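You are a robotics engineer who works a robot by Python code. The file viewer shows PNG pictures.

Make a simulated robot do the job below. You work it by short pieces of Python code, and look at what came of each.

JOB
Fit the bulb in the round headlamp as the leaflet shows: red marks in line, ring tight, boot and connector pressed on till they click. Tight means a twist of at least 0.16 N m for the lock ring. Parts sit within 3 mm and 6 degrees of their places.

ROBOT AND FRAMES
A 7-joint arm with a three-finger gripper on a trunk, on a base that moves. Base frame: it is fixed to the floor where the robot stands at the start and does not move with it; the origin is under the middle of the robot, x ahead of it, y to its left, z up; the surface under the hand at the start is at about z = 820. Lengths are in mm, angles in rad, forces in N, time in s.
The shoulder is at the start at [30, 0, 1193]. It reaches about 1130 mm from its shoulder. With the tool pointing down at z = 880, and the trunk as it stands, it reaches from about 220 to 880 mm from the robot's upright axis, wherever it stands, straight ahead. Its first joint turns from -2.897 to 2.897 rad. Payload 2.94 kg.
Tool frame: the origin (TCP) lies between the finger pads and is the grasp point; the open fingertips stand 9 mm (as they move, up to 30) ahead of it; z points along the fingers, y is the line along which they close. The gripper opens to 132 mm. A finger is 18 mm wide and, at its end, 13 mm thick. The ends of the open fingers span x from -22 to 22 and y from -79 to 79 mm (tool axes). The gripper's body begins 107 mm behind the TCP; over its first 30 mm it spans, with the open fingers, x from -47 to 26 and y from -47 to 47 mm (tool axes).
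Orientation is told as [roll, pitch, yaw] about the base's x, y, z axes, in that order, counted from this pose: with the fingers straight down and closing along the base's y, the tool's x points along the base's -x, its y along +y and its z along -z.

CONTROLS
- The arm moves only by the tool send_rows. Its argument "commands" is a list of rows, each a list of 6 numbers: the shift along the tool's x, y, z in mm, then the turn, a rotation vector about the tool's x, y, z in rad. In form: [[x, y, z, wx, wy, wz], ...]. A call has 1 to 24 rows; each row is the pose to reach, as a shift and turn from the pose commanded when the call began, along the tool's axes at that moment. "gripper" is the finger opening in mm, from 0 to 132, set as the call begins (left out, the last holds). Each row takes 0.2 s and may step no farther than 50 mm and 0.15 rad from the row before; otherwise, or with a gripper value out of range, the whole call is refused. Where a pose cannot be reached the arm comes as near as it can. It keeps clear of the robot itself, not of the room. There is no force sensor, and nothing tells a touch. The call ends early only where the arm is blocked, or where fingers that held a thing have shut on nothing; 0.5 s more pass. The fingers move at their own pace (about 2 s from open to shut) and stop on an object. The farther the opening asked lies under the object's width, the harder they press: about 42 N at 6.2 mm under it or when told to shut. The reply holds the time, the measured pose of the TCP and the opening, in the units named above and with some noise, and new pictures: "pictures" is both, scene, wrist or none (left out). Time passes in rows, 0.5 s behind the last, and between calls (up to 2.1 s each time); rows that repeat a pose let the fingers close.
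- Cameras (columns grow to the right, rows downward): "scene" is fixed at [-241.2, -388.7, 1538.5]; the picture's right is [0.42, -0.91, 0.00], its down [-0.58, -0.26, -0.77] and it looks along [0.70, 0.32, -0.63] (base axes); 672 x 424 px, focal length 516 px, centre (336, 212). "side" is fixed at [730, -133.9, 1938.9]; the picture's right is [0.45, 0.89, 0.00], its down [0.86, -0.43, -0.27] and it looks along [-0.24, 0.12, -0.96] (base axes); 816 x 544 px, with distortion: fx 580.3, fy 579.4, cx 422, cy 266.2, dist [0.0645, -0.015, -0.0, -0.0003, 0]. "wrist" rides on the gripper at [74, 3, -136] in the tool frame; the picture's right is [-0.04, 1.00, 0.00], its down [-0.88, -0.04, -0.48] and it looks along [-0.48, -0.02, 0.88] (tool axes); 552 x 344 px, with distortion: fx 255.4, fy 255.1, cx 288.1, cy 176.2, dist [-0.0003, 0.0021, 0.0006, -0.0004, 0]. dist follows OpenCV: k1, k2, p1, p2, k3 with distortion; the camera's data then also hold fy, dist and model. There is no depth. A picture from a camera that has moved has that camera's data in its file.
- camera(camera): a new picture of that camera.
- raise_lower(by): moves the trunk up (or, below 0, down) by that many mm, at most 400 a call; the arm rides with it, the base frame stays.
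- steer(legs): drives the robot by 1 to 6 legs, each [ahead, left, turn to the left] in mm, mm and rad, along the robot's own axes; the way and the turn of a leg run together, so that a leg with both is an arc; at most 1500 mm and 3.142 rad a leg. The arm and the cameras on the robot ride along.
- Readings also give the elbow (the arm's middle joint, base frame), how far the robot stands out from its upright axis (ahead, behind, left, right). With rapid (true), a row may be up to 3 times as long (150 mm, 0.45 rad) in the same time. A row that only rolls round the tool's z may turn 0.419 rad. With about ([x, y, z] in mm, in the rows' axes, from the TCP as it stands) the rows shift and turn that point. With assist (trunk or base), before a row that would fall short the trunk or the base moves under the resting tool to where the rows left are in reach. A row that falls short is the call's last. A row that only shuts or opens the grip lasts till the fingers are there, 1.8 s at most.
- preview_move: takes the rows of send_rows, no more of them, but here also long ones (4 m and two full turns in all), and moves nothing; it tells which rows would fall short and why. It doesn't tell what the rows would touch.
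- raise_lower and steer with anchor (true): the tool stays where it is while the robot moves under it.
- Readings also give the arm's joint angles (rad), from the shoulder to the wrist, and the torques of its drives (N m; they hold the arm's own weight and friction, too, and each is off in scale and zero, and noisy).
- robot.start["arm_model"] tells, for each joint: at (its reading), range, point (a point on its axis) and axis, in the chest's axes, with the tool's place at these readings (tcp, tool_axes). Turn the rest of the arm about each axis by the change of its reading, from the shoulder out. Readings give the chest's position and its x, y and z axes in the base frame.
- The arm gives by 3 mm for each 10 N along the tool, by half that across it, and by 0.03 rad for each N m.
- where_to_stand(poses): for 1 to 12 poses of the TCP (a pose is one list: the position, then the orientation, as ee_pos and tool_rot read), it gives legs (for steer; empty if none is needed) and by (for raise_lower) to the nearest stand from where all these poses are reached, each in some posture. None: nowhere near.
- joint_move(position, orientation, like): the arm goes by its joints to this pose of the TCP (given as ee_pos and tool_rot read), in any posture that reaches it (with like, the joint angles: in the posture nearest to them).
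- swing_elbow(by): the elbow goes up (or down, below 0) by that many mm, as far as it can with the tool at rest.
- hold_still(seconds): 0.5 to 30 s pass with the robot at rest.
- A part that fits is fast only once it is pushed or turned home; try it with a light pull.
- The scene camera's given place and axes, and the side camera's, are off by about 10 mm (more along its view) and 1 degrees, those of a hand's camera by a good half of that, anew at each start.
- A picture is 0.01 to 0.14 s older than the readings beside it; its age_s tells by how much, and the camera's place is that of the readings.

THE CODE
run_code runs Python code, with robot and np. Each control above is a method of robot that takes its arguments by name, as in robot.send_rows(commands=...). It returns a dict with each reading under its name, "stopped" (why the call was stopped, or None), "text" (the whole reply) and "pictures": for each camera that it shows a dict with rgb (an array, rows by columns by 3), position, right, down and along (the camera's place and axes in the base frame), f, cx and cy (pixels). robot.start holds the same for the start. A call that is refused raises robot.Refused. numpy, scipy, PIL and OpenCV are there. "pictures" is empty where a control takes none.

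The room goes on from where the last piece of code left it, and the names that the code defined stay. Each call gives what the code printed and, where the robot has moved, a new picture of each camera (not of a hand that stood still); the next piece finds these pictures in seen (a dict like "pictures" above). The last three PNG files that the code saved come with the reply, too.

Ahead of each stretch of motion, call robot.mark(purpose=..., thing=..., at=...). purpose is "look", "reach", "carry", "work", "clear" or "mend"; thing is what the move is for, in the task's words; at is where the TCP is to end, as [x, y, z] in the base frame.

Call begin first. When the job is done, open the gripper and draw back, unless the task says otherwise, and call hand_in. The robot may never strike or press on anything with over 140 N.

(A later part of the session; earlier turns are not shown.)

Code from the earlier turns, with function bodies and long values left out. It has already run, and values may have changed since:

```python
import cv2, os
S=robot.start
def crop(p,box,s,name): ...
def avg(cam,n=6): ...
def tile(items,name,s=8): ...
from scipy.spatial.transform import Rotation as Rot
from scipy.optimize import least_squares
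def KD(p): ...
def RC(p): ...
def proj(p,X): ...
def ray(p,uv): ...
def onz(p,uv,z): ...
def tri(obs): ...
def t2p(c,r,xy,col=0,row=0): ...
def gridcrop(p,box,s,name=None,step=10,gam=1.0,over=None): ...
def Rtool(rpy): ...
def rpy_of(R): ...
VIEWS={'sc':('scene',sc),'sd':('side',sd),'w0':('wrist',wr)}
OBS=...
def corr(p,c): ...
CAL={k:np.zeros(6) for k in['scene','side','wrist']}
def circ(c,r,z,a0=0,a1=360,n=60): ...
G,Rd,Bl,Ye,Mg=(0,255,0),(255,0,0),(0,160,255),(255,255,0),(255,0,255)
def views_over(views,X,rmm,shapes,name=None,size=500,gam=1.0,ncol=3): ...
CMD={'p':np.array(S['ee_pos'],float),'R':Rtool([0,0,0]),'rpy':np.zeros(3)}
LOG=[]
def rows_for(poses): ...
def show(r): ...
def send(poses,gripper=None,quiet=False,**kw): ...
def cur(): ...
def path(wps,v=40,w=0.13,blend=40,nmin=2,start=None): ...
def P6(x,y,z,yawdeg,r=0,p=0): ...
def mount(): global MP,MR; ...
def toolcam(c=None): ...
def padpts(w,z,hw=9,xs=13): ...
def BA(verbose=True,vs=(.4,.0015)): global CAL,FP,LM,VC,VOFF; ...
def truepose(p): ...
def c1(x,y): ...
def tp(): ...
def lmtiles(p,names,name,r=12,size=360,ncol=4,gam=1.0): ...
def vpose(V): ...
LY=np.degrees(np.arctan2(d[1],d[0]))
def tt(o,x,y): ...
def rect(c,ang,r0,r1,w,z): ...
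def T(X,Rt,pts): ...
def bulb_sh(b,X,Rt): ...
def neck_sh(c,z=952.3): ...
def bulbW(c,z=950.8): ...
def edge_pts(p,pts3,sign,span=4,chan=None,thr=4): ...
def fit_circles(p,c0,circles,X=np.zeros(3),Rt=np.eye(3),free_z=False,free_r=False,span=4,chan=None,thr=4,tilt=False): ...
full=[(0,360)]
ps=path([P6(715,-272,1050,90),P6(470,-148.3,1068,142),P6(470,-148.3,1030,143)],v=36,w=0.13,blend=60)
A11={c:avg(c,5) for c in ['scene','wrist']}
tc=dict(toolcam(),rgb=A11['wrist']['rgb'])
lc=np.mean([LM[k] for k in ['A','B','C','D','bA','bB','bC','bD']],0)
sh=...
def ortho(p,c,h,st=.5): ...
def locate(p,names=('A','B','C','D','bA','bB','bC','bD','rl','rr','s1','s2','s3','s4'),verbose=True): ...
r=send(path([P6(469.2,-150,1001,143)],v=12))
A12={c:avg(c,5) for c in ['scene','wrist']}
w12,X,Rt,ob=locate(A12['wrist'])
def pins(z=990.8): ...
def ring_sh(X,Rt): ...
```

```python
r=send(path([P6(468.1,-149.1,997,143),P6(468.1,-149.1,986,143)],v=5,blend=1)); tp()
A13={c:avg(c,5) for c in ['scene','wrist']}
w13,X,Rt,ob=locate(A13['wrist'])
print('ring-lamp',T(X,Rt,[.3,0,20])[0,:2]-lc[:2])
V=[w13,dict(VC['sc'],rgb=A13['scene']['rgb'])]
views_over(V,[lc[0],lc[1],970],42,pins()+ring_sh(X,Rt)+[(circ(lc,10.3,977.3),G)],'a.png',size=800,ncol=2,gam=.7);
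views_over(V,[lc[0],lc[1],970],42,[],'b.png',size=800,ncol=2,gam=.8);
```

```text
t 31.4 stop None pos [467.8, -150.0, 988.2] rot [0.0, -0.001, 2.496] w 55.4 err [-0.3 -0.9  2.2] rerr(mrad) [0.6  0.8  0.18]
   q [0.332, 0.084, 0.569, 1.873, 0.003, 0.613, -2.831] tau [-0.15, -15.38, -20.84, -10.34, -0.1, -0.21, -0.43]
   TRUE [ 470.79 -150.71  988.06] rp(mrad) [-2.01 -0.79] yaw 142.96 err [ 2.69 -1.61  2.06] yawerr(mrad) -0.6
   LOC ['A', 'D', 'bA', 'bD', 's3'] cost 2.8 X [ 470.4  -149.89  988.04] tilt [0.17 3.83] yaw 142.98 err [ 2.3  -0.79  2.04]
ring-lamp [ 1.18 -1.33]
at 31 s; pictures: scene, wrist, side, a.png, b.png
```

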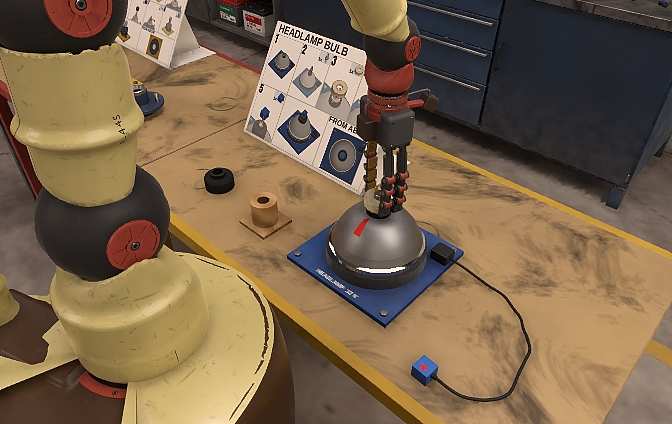

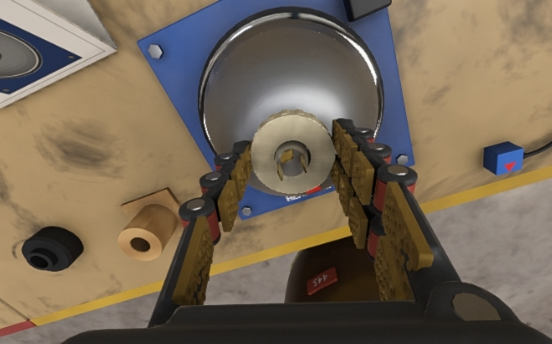

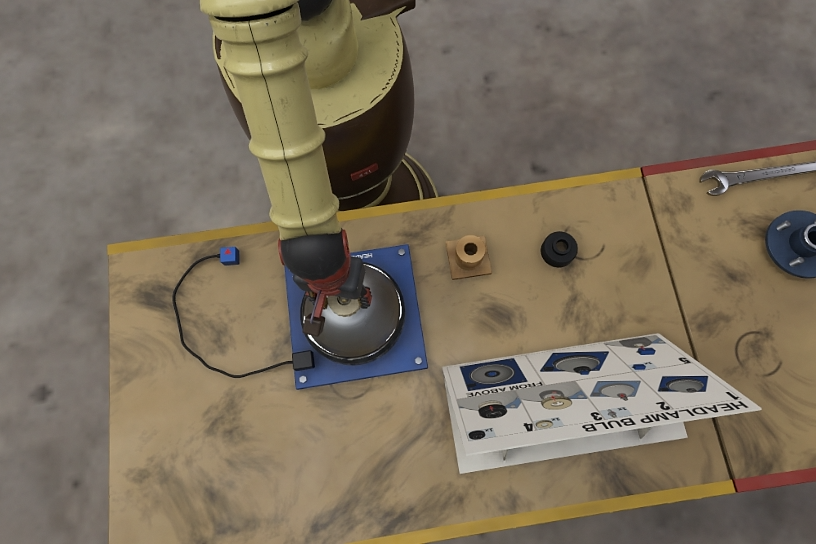

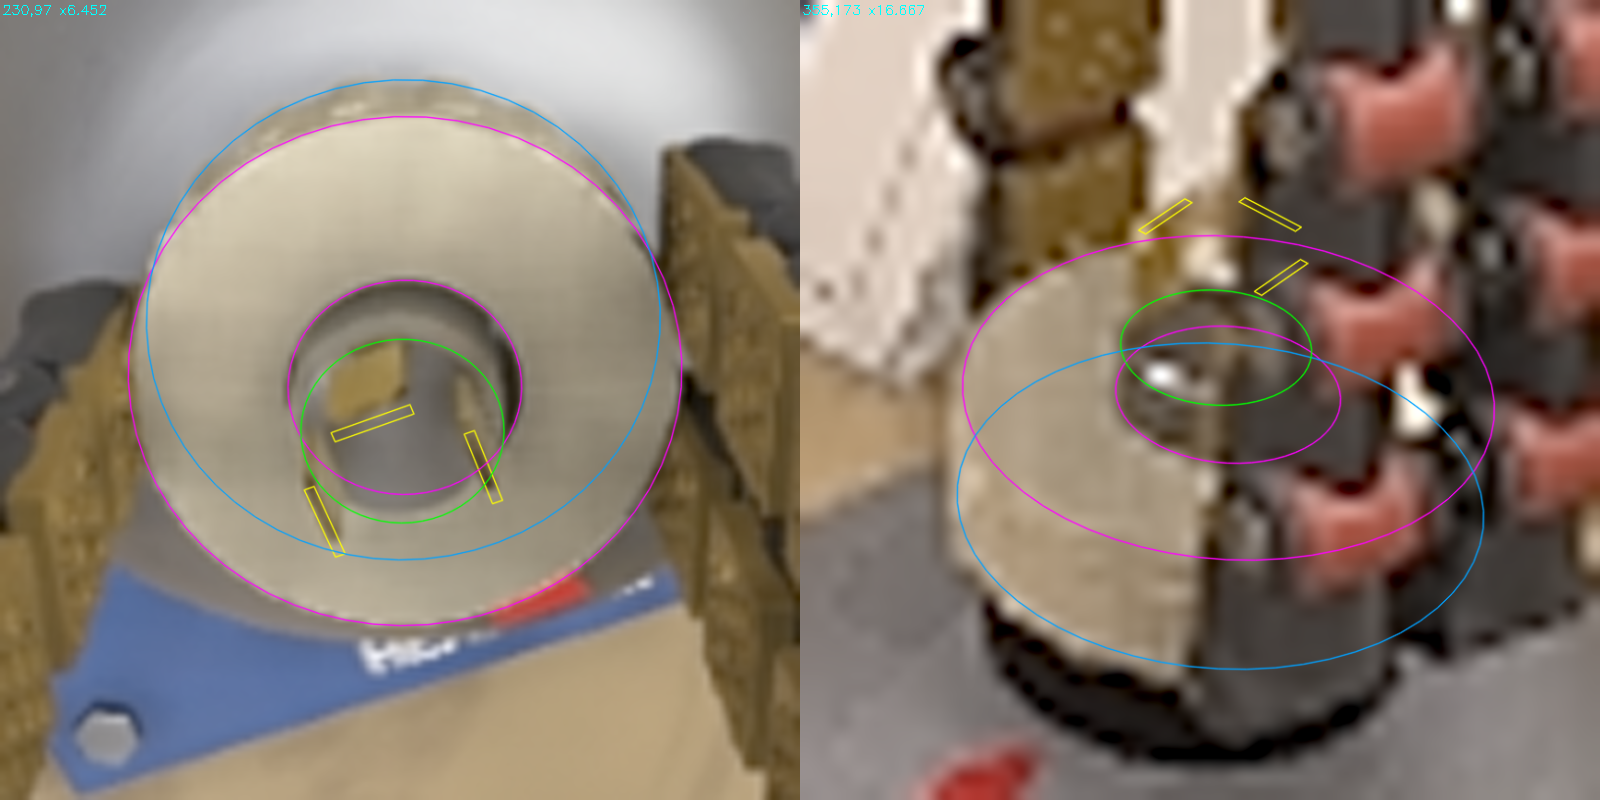

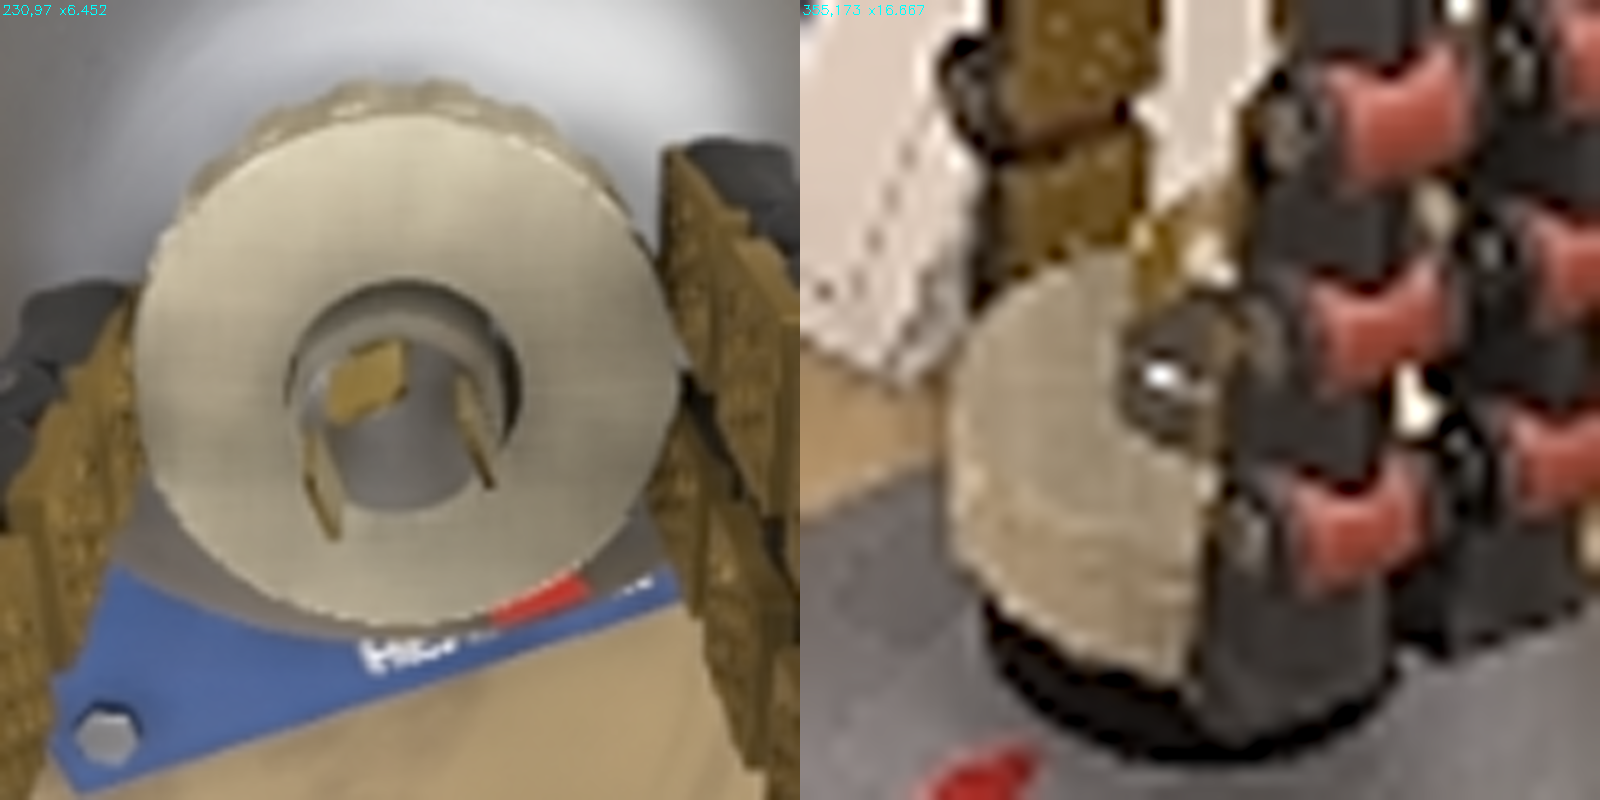

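```python
r=send(path([P6(467.8,-148.3,983,143),P6(467.8,-148.3,975.5,143)],v=3.5,blend=1)); tp()
A14={c:avg(c,5) for c in ['scene','wrist']}
w14,X,Rt,ob=locate(A14['wrist'])
print('ring-lamp',T(X,Rt,[.3,0,20])[0,:2]-lc[:2])
V=[w14,dict(VC['sc'],rgb=A14['scene']['rgb'])]
views_over(V,[lc[0],lc[1],962],42,pins()+ring_sh(X,Rt)+[(circ(lc,10.3,977.3),G)],'a.png',size=800,ncol=2,gam=.7);
```

```text
t 32.6 stop None pos [468.3, -148.9, 983.6] rot [0.0, 0.001, 2.494] w 55.4 err [ 0.5 -0.6  8.1] rerr(mrad) [-0.6  -0.8  -1.82]
   q [0.328, 0.094, 0.574, 1.869, 0.0, 0.604, -2.824] tau [-1.34, -10.36, -15.74, -7.5, -0.06, -1.02, -0.38]
   TRUE [ 468.9  -149.15  984.59] rp(mrad) [ 2.46 -0.02] yaw 142.86 err [ 1.1  -0.85  9.09] yawerr(mrad) -2.5
   LOC ['A', 'D', 'bA', 'bD', 's3'] cost 4.3 X [ 469.71 -148.36  984.28] tilt [ 0.94 -0.5 ] yaw 142.89 err [ 1.91 -0.06  8.78]
ring-lamp [0.51 0.12]
at 33 s; pictures: scene, wrist, side, a.png
```

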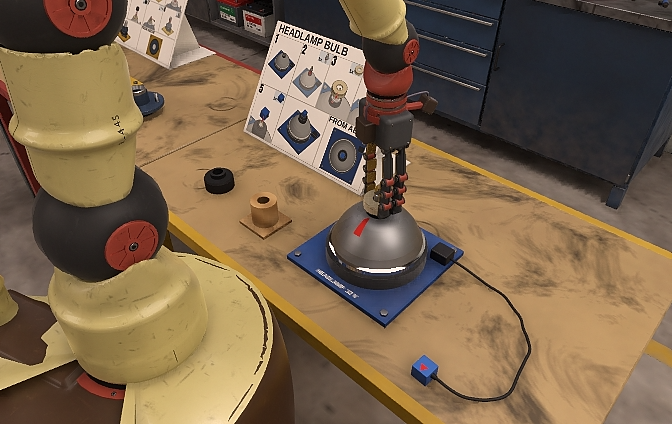

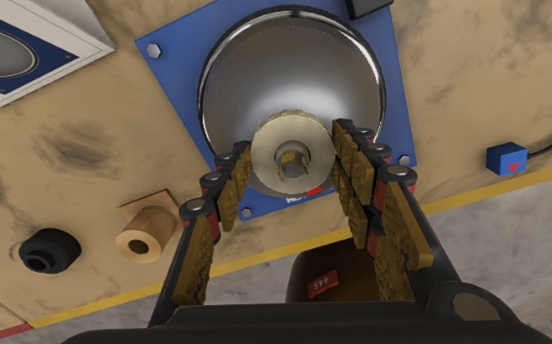

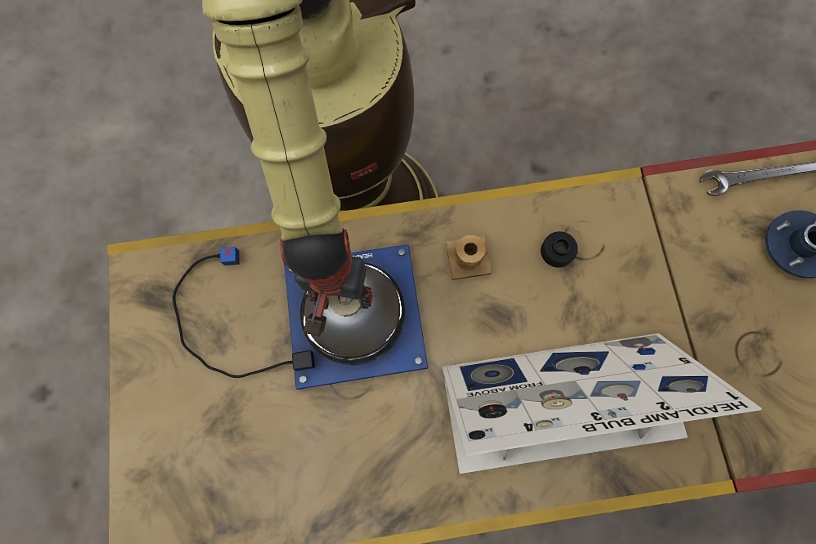

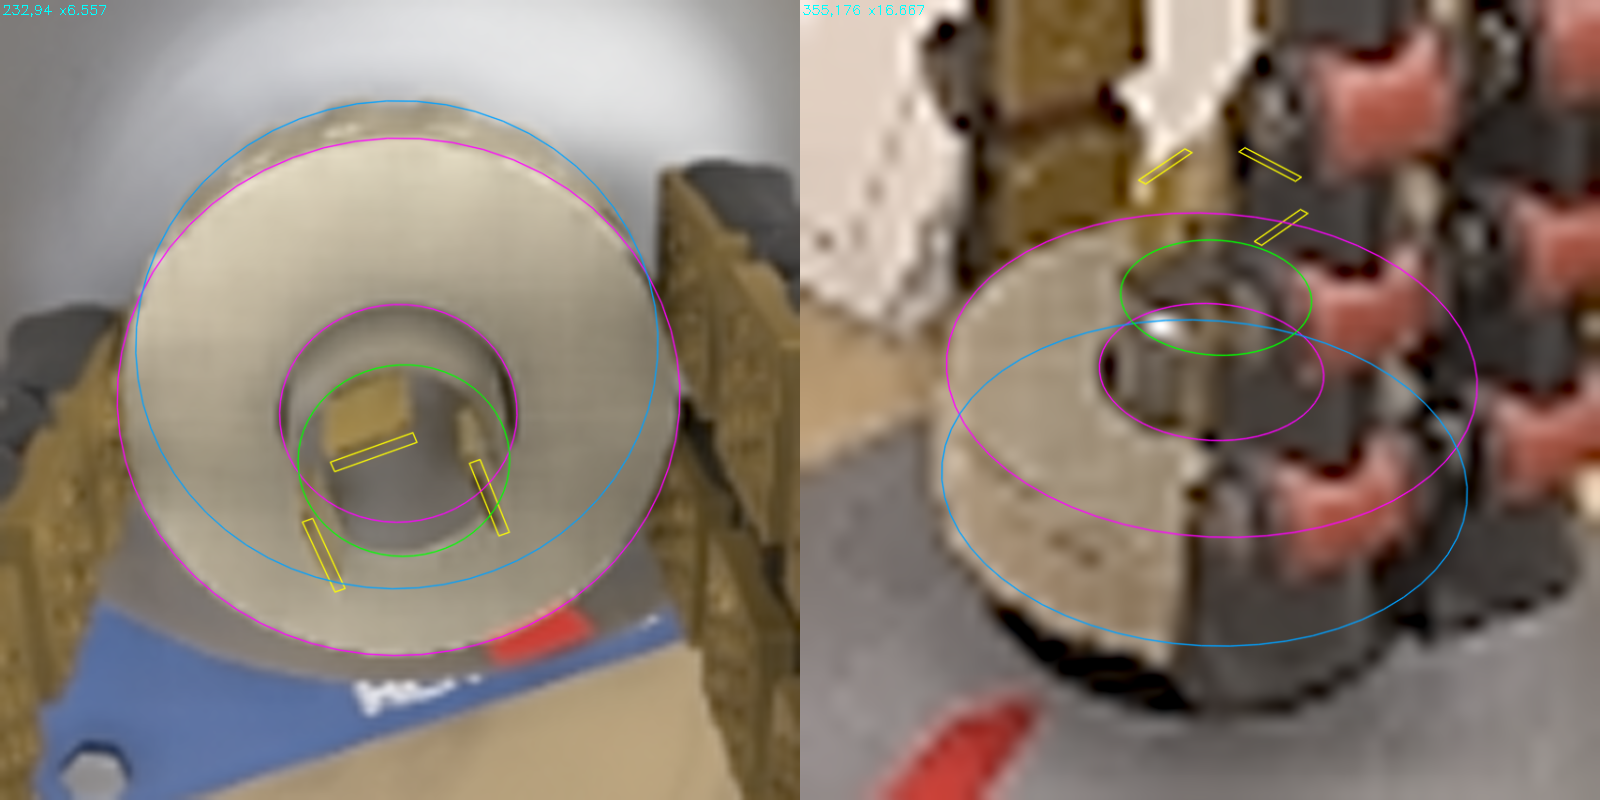

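```python
robot.mark(purpose='work',thing='lock ring',at=[469.5,-148.6,976])
def ringstate(n=4,pic='a.png'):
    tp(); A={c:avg(c,n) for c in ['scene','wrist']}
    q,X,Rt,ob=locate(A['wrist'])
    tc=dict(toolcam(),rgb=A['wrist']['rgb'])
    xr=fit_circles(tc,[0.3,0],[(28.85,17.6,-1,[(-40,40),(140,220)]),(12.2,17.6,1,[(-70,70)])],free_z=True,span=3,thr=2)
    V=[q,dict(VC['sc'],rgb=A['scene']['rgb'])]
    views_over(V,[lc[0],lc[1],962],42,[(circ(lc,10.3,977.3),G)],pic,size=700,ncol=2,gam=.8)
    return A,q,X,Rt
r=send(path([P6(468.3,-148.4,978.5,98)],w=0.145))
st=ringstate()
```

```text
t 34.5 stop None pos [468.2, -149.7, 982.7] rot [0.002, 0.002, 1.716] w 55.4 err [-0.1 -1.3  4.2] rerr(mrad) [-2.26  1.7   5.58]
   q [0.326, 0.091, 0.578, 1.869, -0.005, 0.604, -2.04] tau [-1.01, -13.02, -18.17, -9.05, -0.02, -0.72, -0.43]
   TRUE [ 468.39 -149.32  984.21] rp(mrad) [1.42 2.58] yaw 98.22 err [ 0.09 -0.92  5.71] yawerr(mrad) 3.9
   LOC ['A', 'B', 'D', 'bA', 'bD', 's3'] cost 11.4 X [ 468.46 -149.12  984.05] tilt [ 3.89 -2.18] yaw 98.84 err [ 0.16 -0.72  5.55]
fit [ 0.2  -0.09 -0.23  0.   -0.   -0.    0.  ] rms 0.24 [40, 35]
at 34 s; pictures: scene, wrist, side, a.png
```

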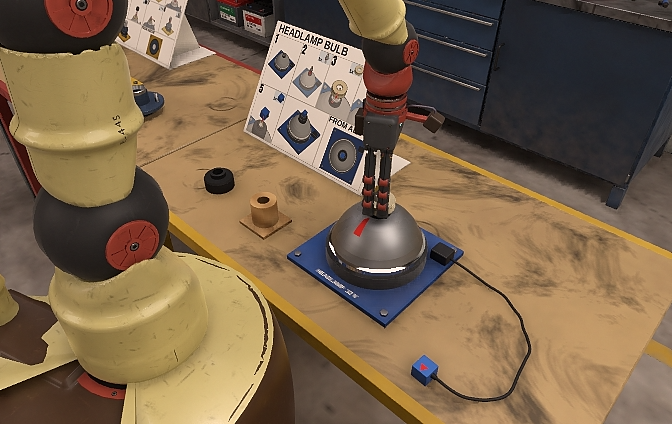

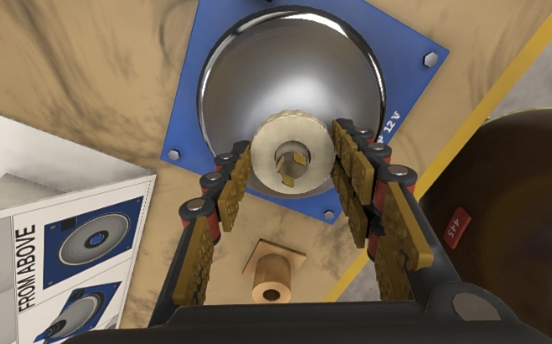

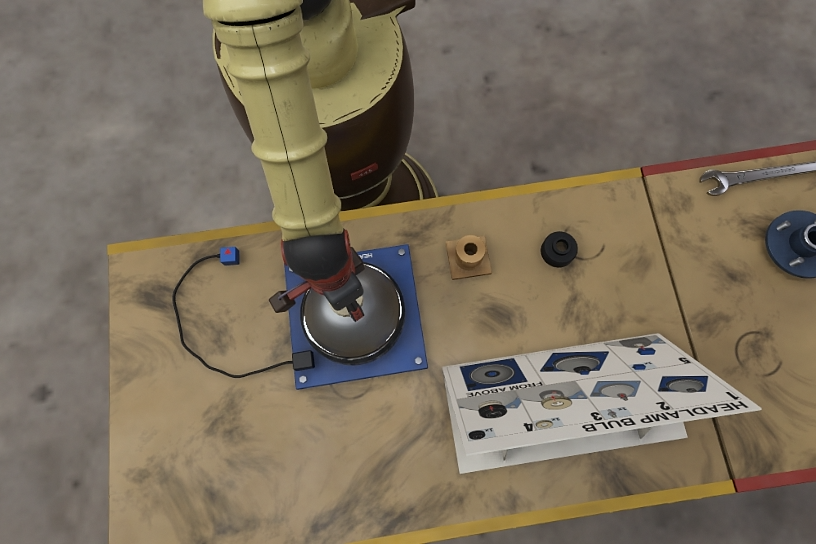

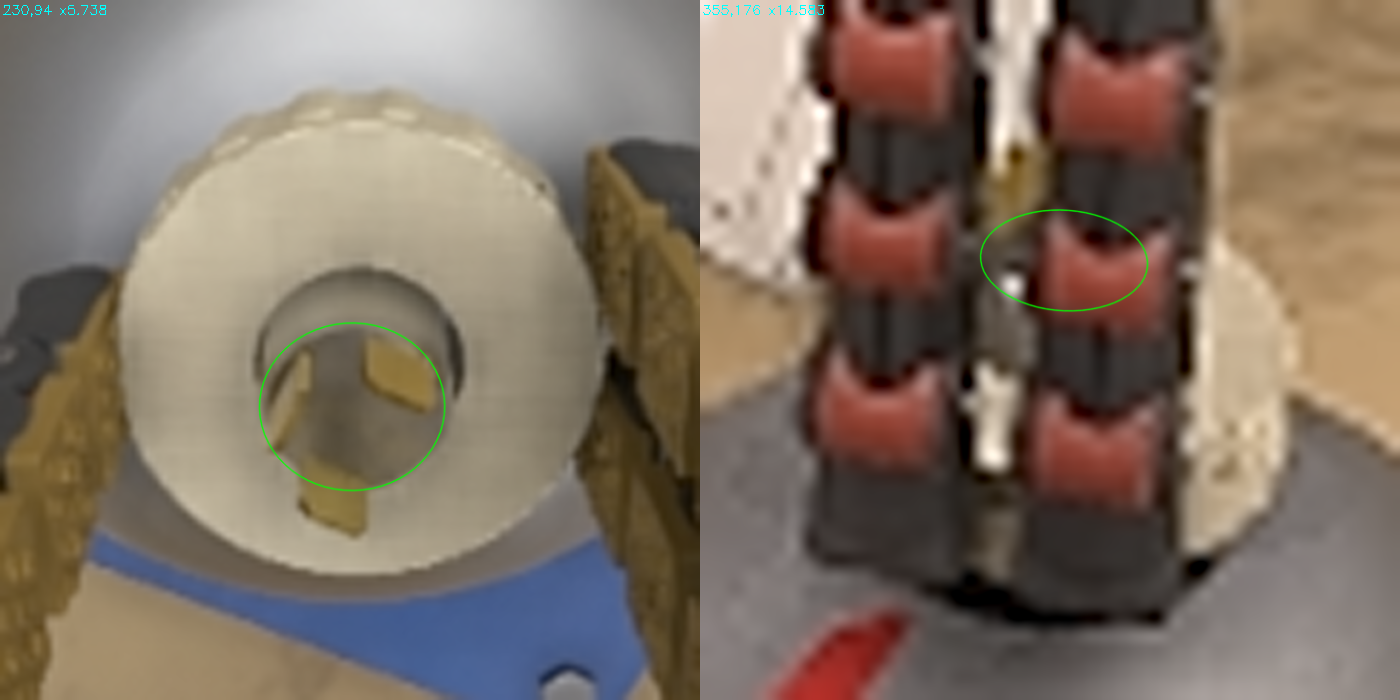

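```python
AM=S['arm_model']
def fk(r):
    q=np.array(r['joint angles'])-np.array(AM['at']); R=np.eye(3); t=np.zeros(3); ax=[];pt=[]
    for i in range(7):
        a=np.array(AM['axis'][i]);p=np.array(AM['point'][i]); ax.append(R@a); pt.append(R@p+t)
        Ri=Rot.from_rotvec(a/np.linalg.norm(a)*q[i]).as_matrix(); t=t+R@(p-Ri@p); R=R@Ri
    C=np.array(r['chest axes']).T; c=np.array(r['chest position'])
    X=R@np.array(AM['tcp'])+t
    J=np.array([np.r_[C@np.cross(a,X-p)/1000,C@a] for a,p in zip(ax,pt)])
    return c+C@X,X,J
r=send(path([P6(468.3,-148.4,978.5,8)],w=0.3))
st=ringstate()
for l in LOG[-5:]: print(fk(l[2])[:2],l[2]['chest position'])
```

```text
t 36.4 stop None pos [468.3, -147.7, 981.8] rot [-0.002, 0.002, 0.138] w 55.4 err [0.  0.7 3.3] rerr(mrad) [-2.26  1.7  -1.62]
   q [0.328, 0.086, 0.585, 1.868, -0.003, 0.602, -0.464] tau [0.76, -14.94, -19.02, -8.15, -0.14, 0.07, -0.42]
   TRUE [ 468.68 -148.08  983.55] rp(mrad) [-1.65  3.41] yaw 7.79 err [0.38 0.32 5.05] yawerr(mrad) -3.8
   LOC ['A', 'C', 'D', 'bC', 'rl', 'rr', 's3'] cost 11.6 X [ 468.86 -148.64  983.17] tilt [-2.57 -2.49] yaw 8.3 err [ 0.56 -0.24  4.67]
fit [ 0.13 -0.25 -0.15  0.   -0.    0.   -0.  ] rms 0.35 [40, 35]
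(array([ 465.36, -149.41, 1005.24]), array([ 462.56, -150.33, -188.73])) [3.5, 0.9, 1195.7]
(array([ 464.93, -149.33,  990.89]), array([ 462.34, -150.25, -203.28])) [3.3, 0.9, 1195.8]
(array([ 463.98, -149.39,  986.29]), array([ 463.27, -149.1 , -209.  ])) [1.1, -0.2, 1196.1]
(array([ 464.94, -149.21,  985.46]), array([ 462.27, -148.61, -209.38])) [3.2, -0.6, 1196.0]
(array([ 464.46, -149.58,  984.14]), array([ 461.22, -148.88, -209.9 ])) [4.0, -0.7, 1195.7]
at 36 s; pictures: scene, wrist, side, a.png
```

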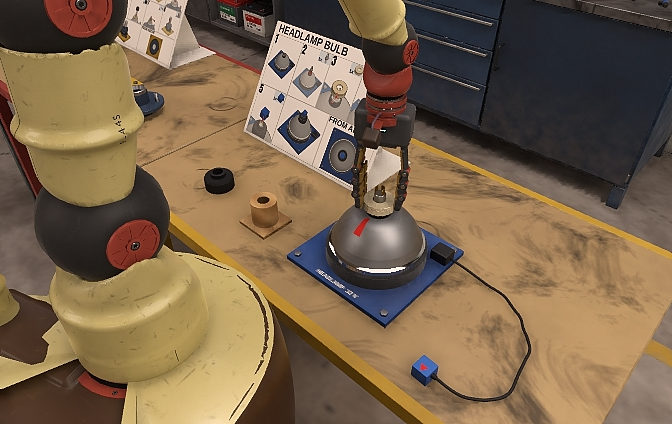

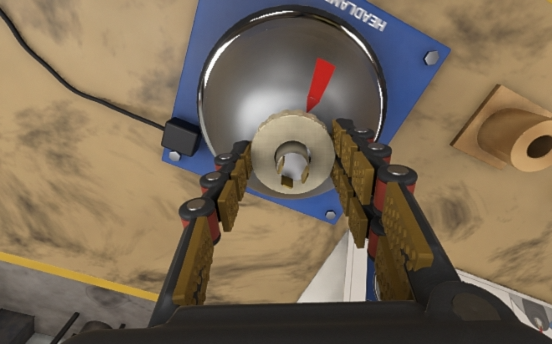

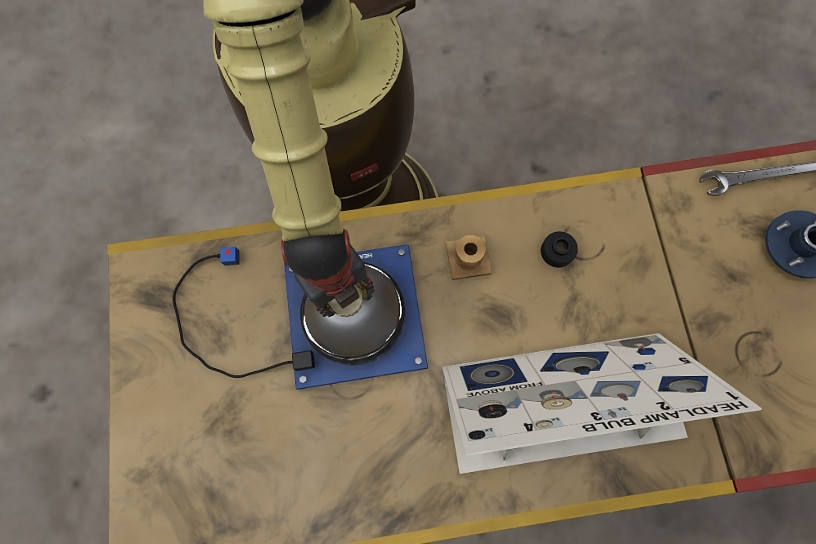

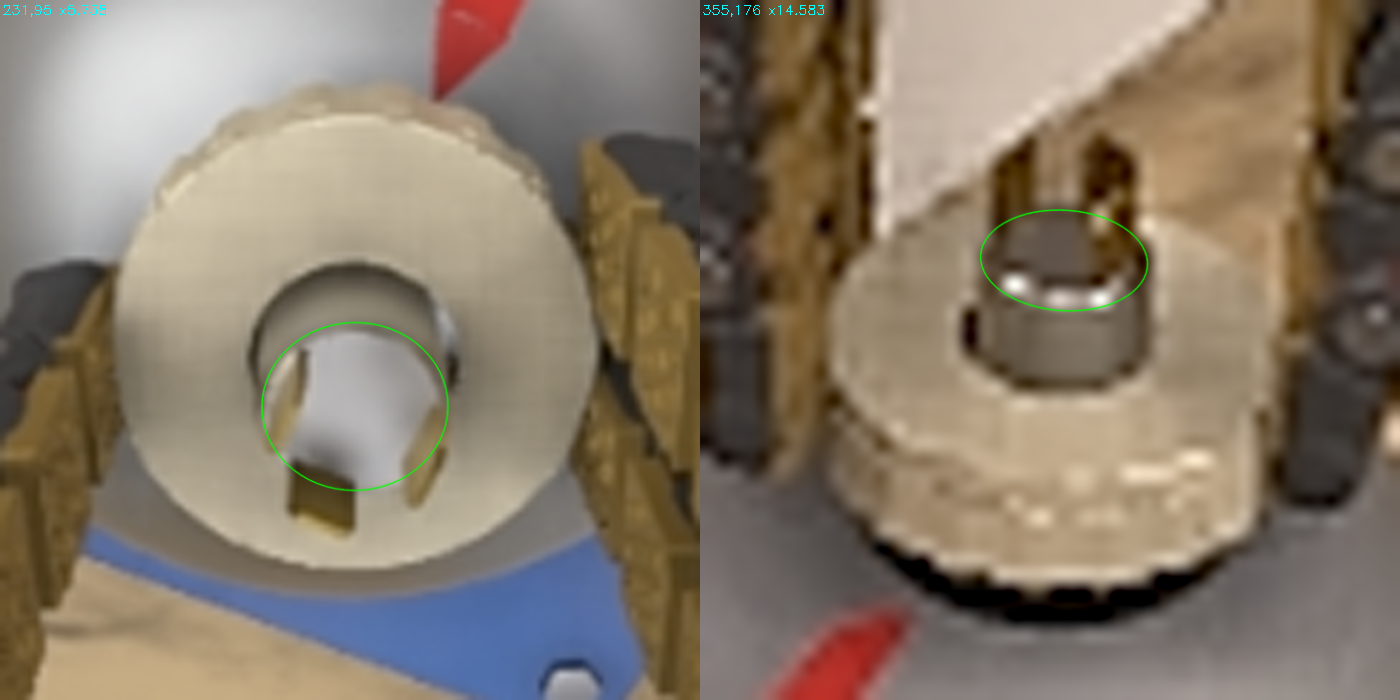

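```python
r=send(path([P6(468.3,-148.4,978.5,-88)],w=0.3),gripper=55.3)
st=ringstate(); print(fk(r)[:2])
```

```text
t 39.0 stop None pos [467.3, -148.9, 979.3] rot [-0.005, -0.002, -1.53] w 56.3 err [-1.  -0.5  0.8] rerr(mrad) [-2.19  4.92  5.88]
   q [0.328, 0.084, 0.592, 1.868, 0.0, 0.599, 1.204] tau [0.92, -17.51, -21.73, -9.3, -0.38, 0.76, -0.43]
   TRUE [ 468.91 -148.96  980.2 ] rp(mrad) [-3.33  0.13] yaw -87.93 err [ 0.61 -0.56  1.7 ] yawerr(mrad) 1.2
   LOC ['B', 'D', 'bD', 'rl', 'rr'] cost 10.4 X [ 468.84 -147.58  980.25] tilt [-3.02 -0.23] yaw -87.92 err [0.54 0.82 1.75]
fit [-0.48  0.5  -1.93  0.    0.    0.   -0.  ] rms 0.38 [40, 35]
(array([ 464.44, -148.27,  982.27]), array([ 459.68, -147.83, -212.06]))
at 39 s; pictures: scene, wrist, side, a.png
```

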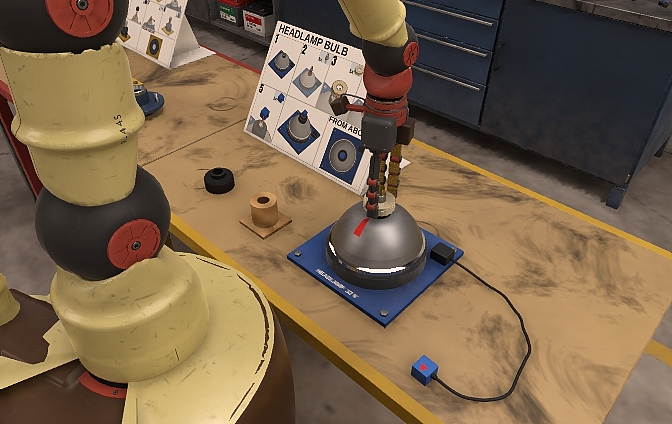

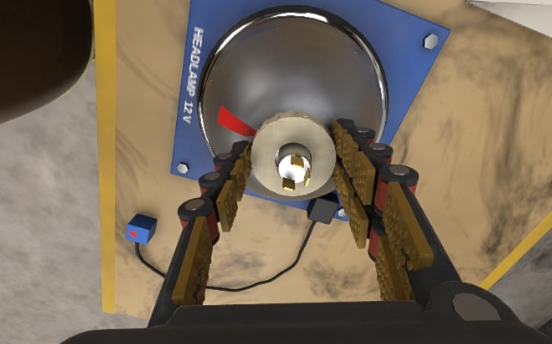

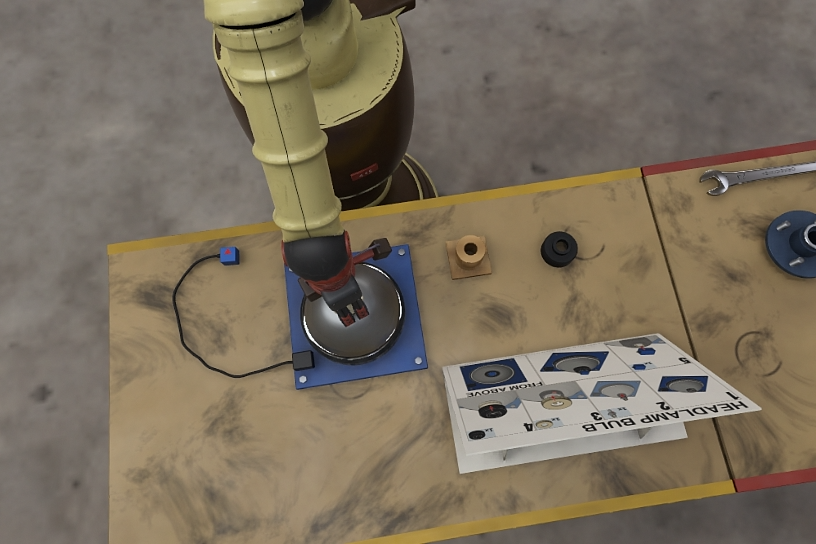

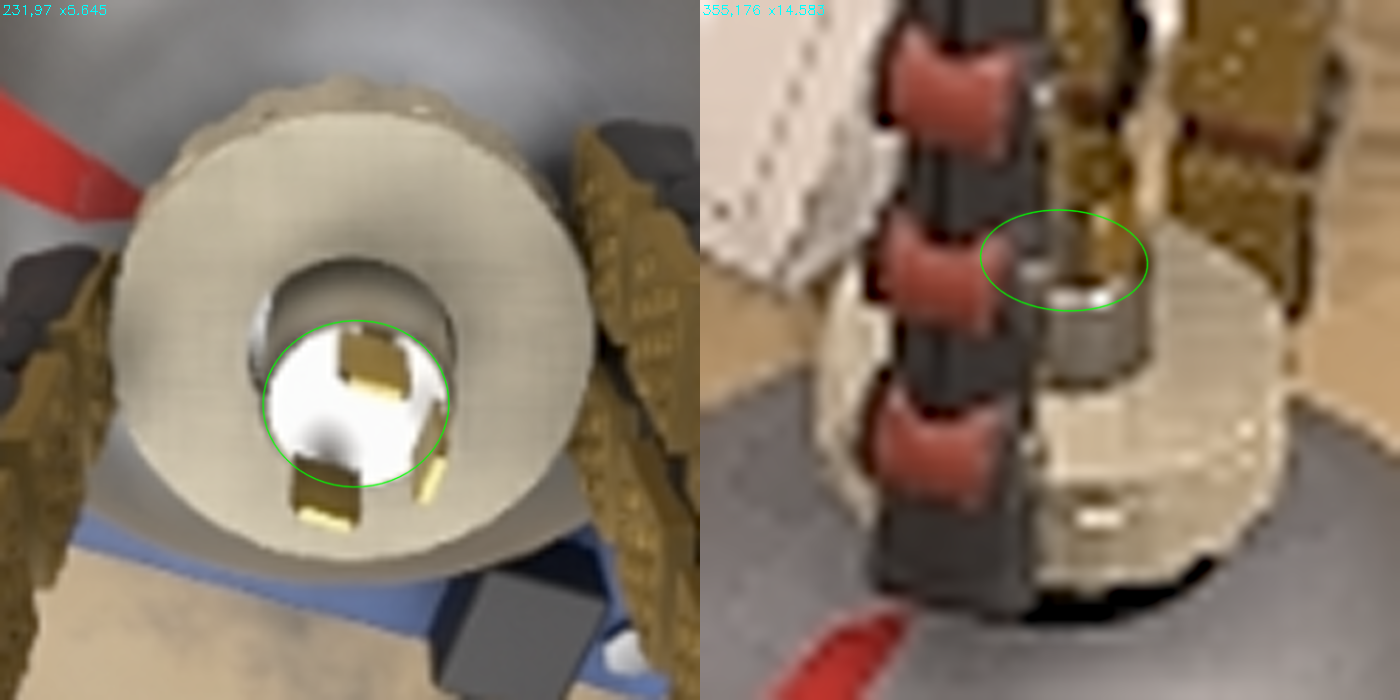

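```python
r=send(path([P6(468.3,-148.4,978.5,-184)],w=0.3),gripper=52.2)
st=ringstate(); print(fk(r)[:2])
A,q,X,Rt=st
views_over([q,dict(VC['sc'],rgb=A['scene']['rgb'])],[lc[0],lc[1],962],42,[(circ(lc,28.85,963.3),G),(circ(lc,12.2,963.3),G),(circ(lc,28.85,948.3),Bl)],'b.png',size=700,ncol=2,gam=.8);
```

```text
t 40.9 stop None pos [468.5, -147.7, 979.8] rot [-0.006, 0.004, 3.074] w 56.3 err [0.2 0.7 1.3] rerr(mrad) [ 5.71 -4.4   2.23]
   q [0.333, 0.079, 0.597, 1.868, 0.012, 0.592, 2.864] tau [0.9, -17.34, -21.99, -9.04, -0.35, 0.97, -0.37]
   TRUE [ 469.   -148.9   978.82] rp(mrad) [-3.24  5.26] yaw 176.18 err [ 0.7  -0.5   0.32] yawerr(mrad) 3.1
   LOC ['A', 'C', 'bA', 'bC', 's3'] cost 13.7 X [ 470.13 -148.63  979.7 ] tilt [7.41 6.26] yaw 176.57 err [ 1.83 -0.23  1.2 ]
fit [-0.28  0.2  -2.13  0.   -0.   -0.    0.  ] rms 0.28 [40, 35]
(array([ 465.86, -149.82,  982.38]), array([ 460.28, -148.58, -211.96]))
at 41 s; pictures: scene, wrist, side, a.png, b.png
```

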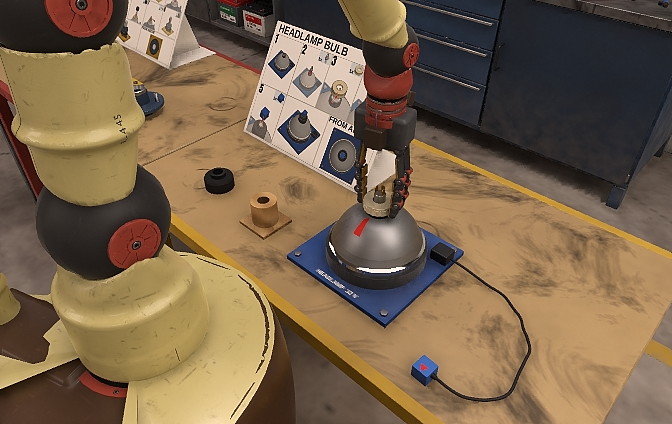

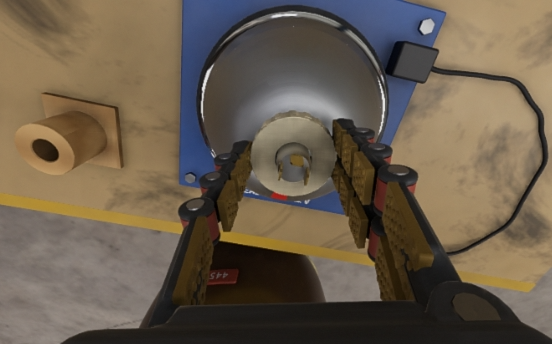

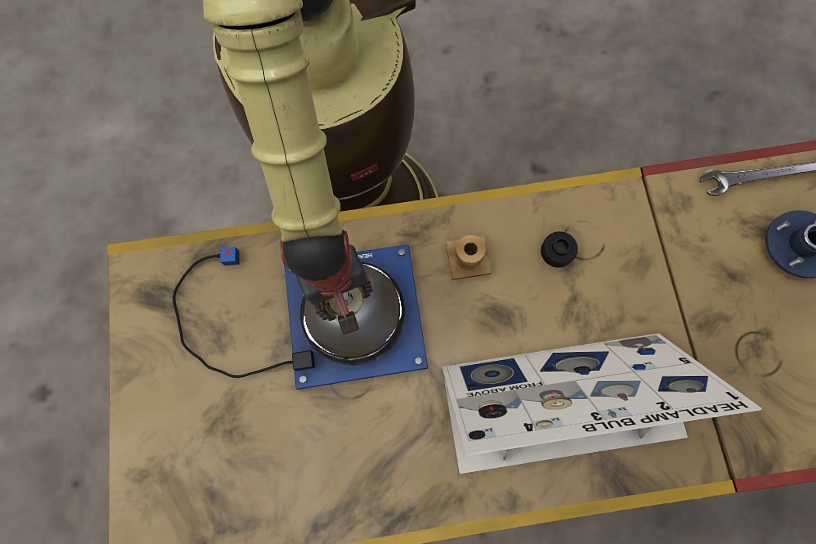

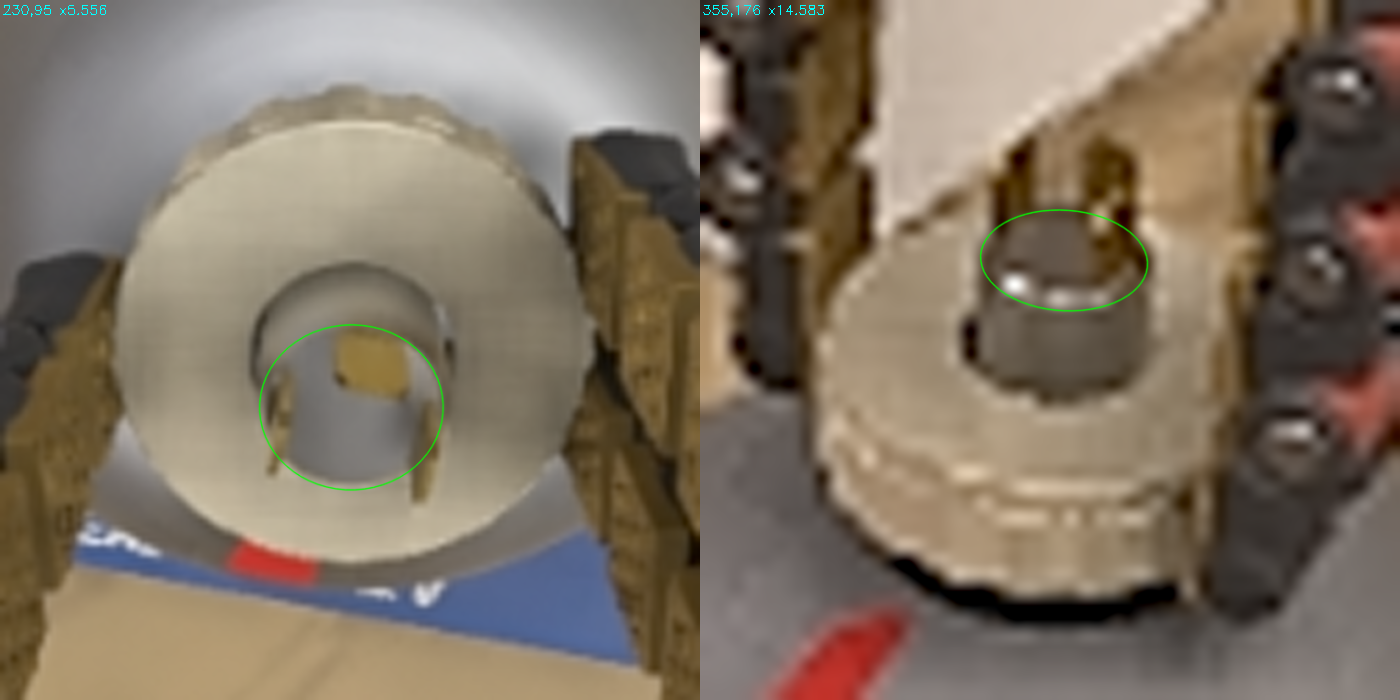

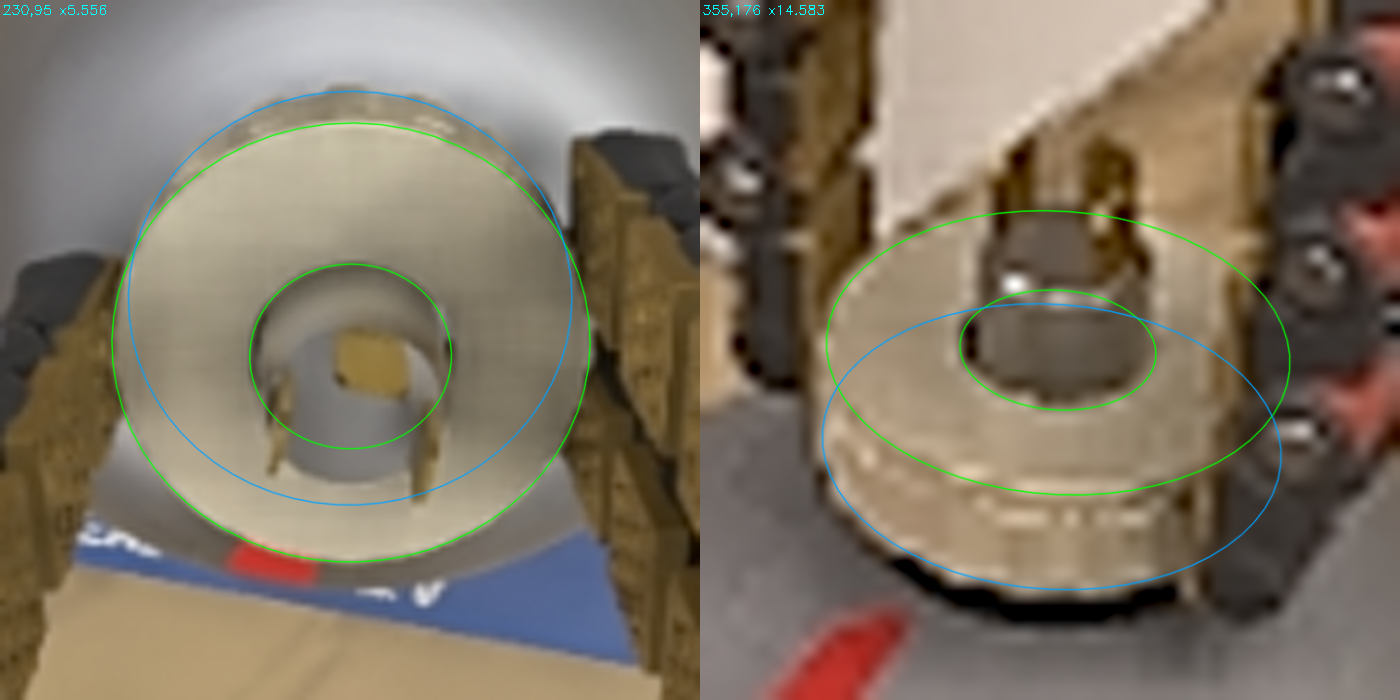

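```python
def roll(to_deg,w=0.38,gripper=None,preview=False):
    ps=path([np.r_[CMD['p'],0,0,np.radians(to_deg)]],w=w)
    rows=[[0.,0.,0.,0.,0.,float(CMD['rpy'][2]-p[5])] for p in ps]
    if preview: return print(len(rows),robot.preview_move(commands=rows)['text'])
    kw={} if gripper is None else {'gripper':float(gripper)}
    r=robot.send_rows(commands=rows,**kw); p=ps[-1]
    CMD['rpy']=p[3:].copy(); CMD['R']=Rtool(p[3:]); LOG.append((p,gripper,r)); show(r)
    if r['stopped']: print(r['text'])
    return r
roll(143,preview=True)
r=send([P6(469.2,-148.7,978.5,-184)]*2,gripper=74)
if r['width']>66:
    r=roll(143); st=ringstate(); print(fk(r)[:2])
```

```text
18 every row is in reach
t 42.1 stop None pos [468.8, -147.6, 981.1] rot [0.0, -0.006, 3.075] w 73.7 err [-0.4  1.1  2.6] rerr(mrad) [0.41 5.99 3.22]
   q [0.33, 0.084, 0.593, 1.861, 0.0, 0.606, 2.878] tau [-0.03, -16.5, -21.22, -10.0, -0.17, -0.35, -0.4]
t 46.3 stop None pos [468.3, -149.6, 981.4] rot [0.005, 0.0, 2.501] w 73.7 err [-0.9 -0.9  2.9] rerr(mrad) [-4.    3.    5.18]
   q [0.326, 0.075, 0.604, 1.861, -0.009, 0.602, -2.82] tau [-0.29, -15.56, -21.23, -10.36, -0.18, -0.13, -0.39]
   TRUE [ 466.86 -147.84  981.48] rp(mrad) [6.22 1.44] yaw 143.22 err [-2.34  0.86  2.98] yawerr(mrad) 3.8
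   LOC ['A', 'D', 'bA', 'bD', 's3'] cost 3.7 X [ 468.17 -147.87  981.74] tilt [ 0.69 -5.16] yaw 143.25 err [-1.03  0.83  3.24]
fit [ 1.25 -0.26  0.09  0.    0.   -0.    0.  ] rms 0.27 [40, 35]
(array([ 463.27, -147.86,  983.47]), array([ 459.54, -148.3 , -211.35]))
at 46 s; pictures: scene, wrist, side, a.png
```

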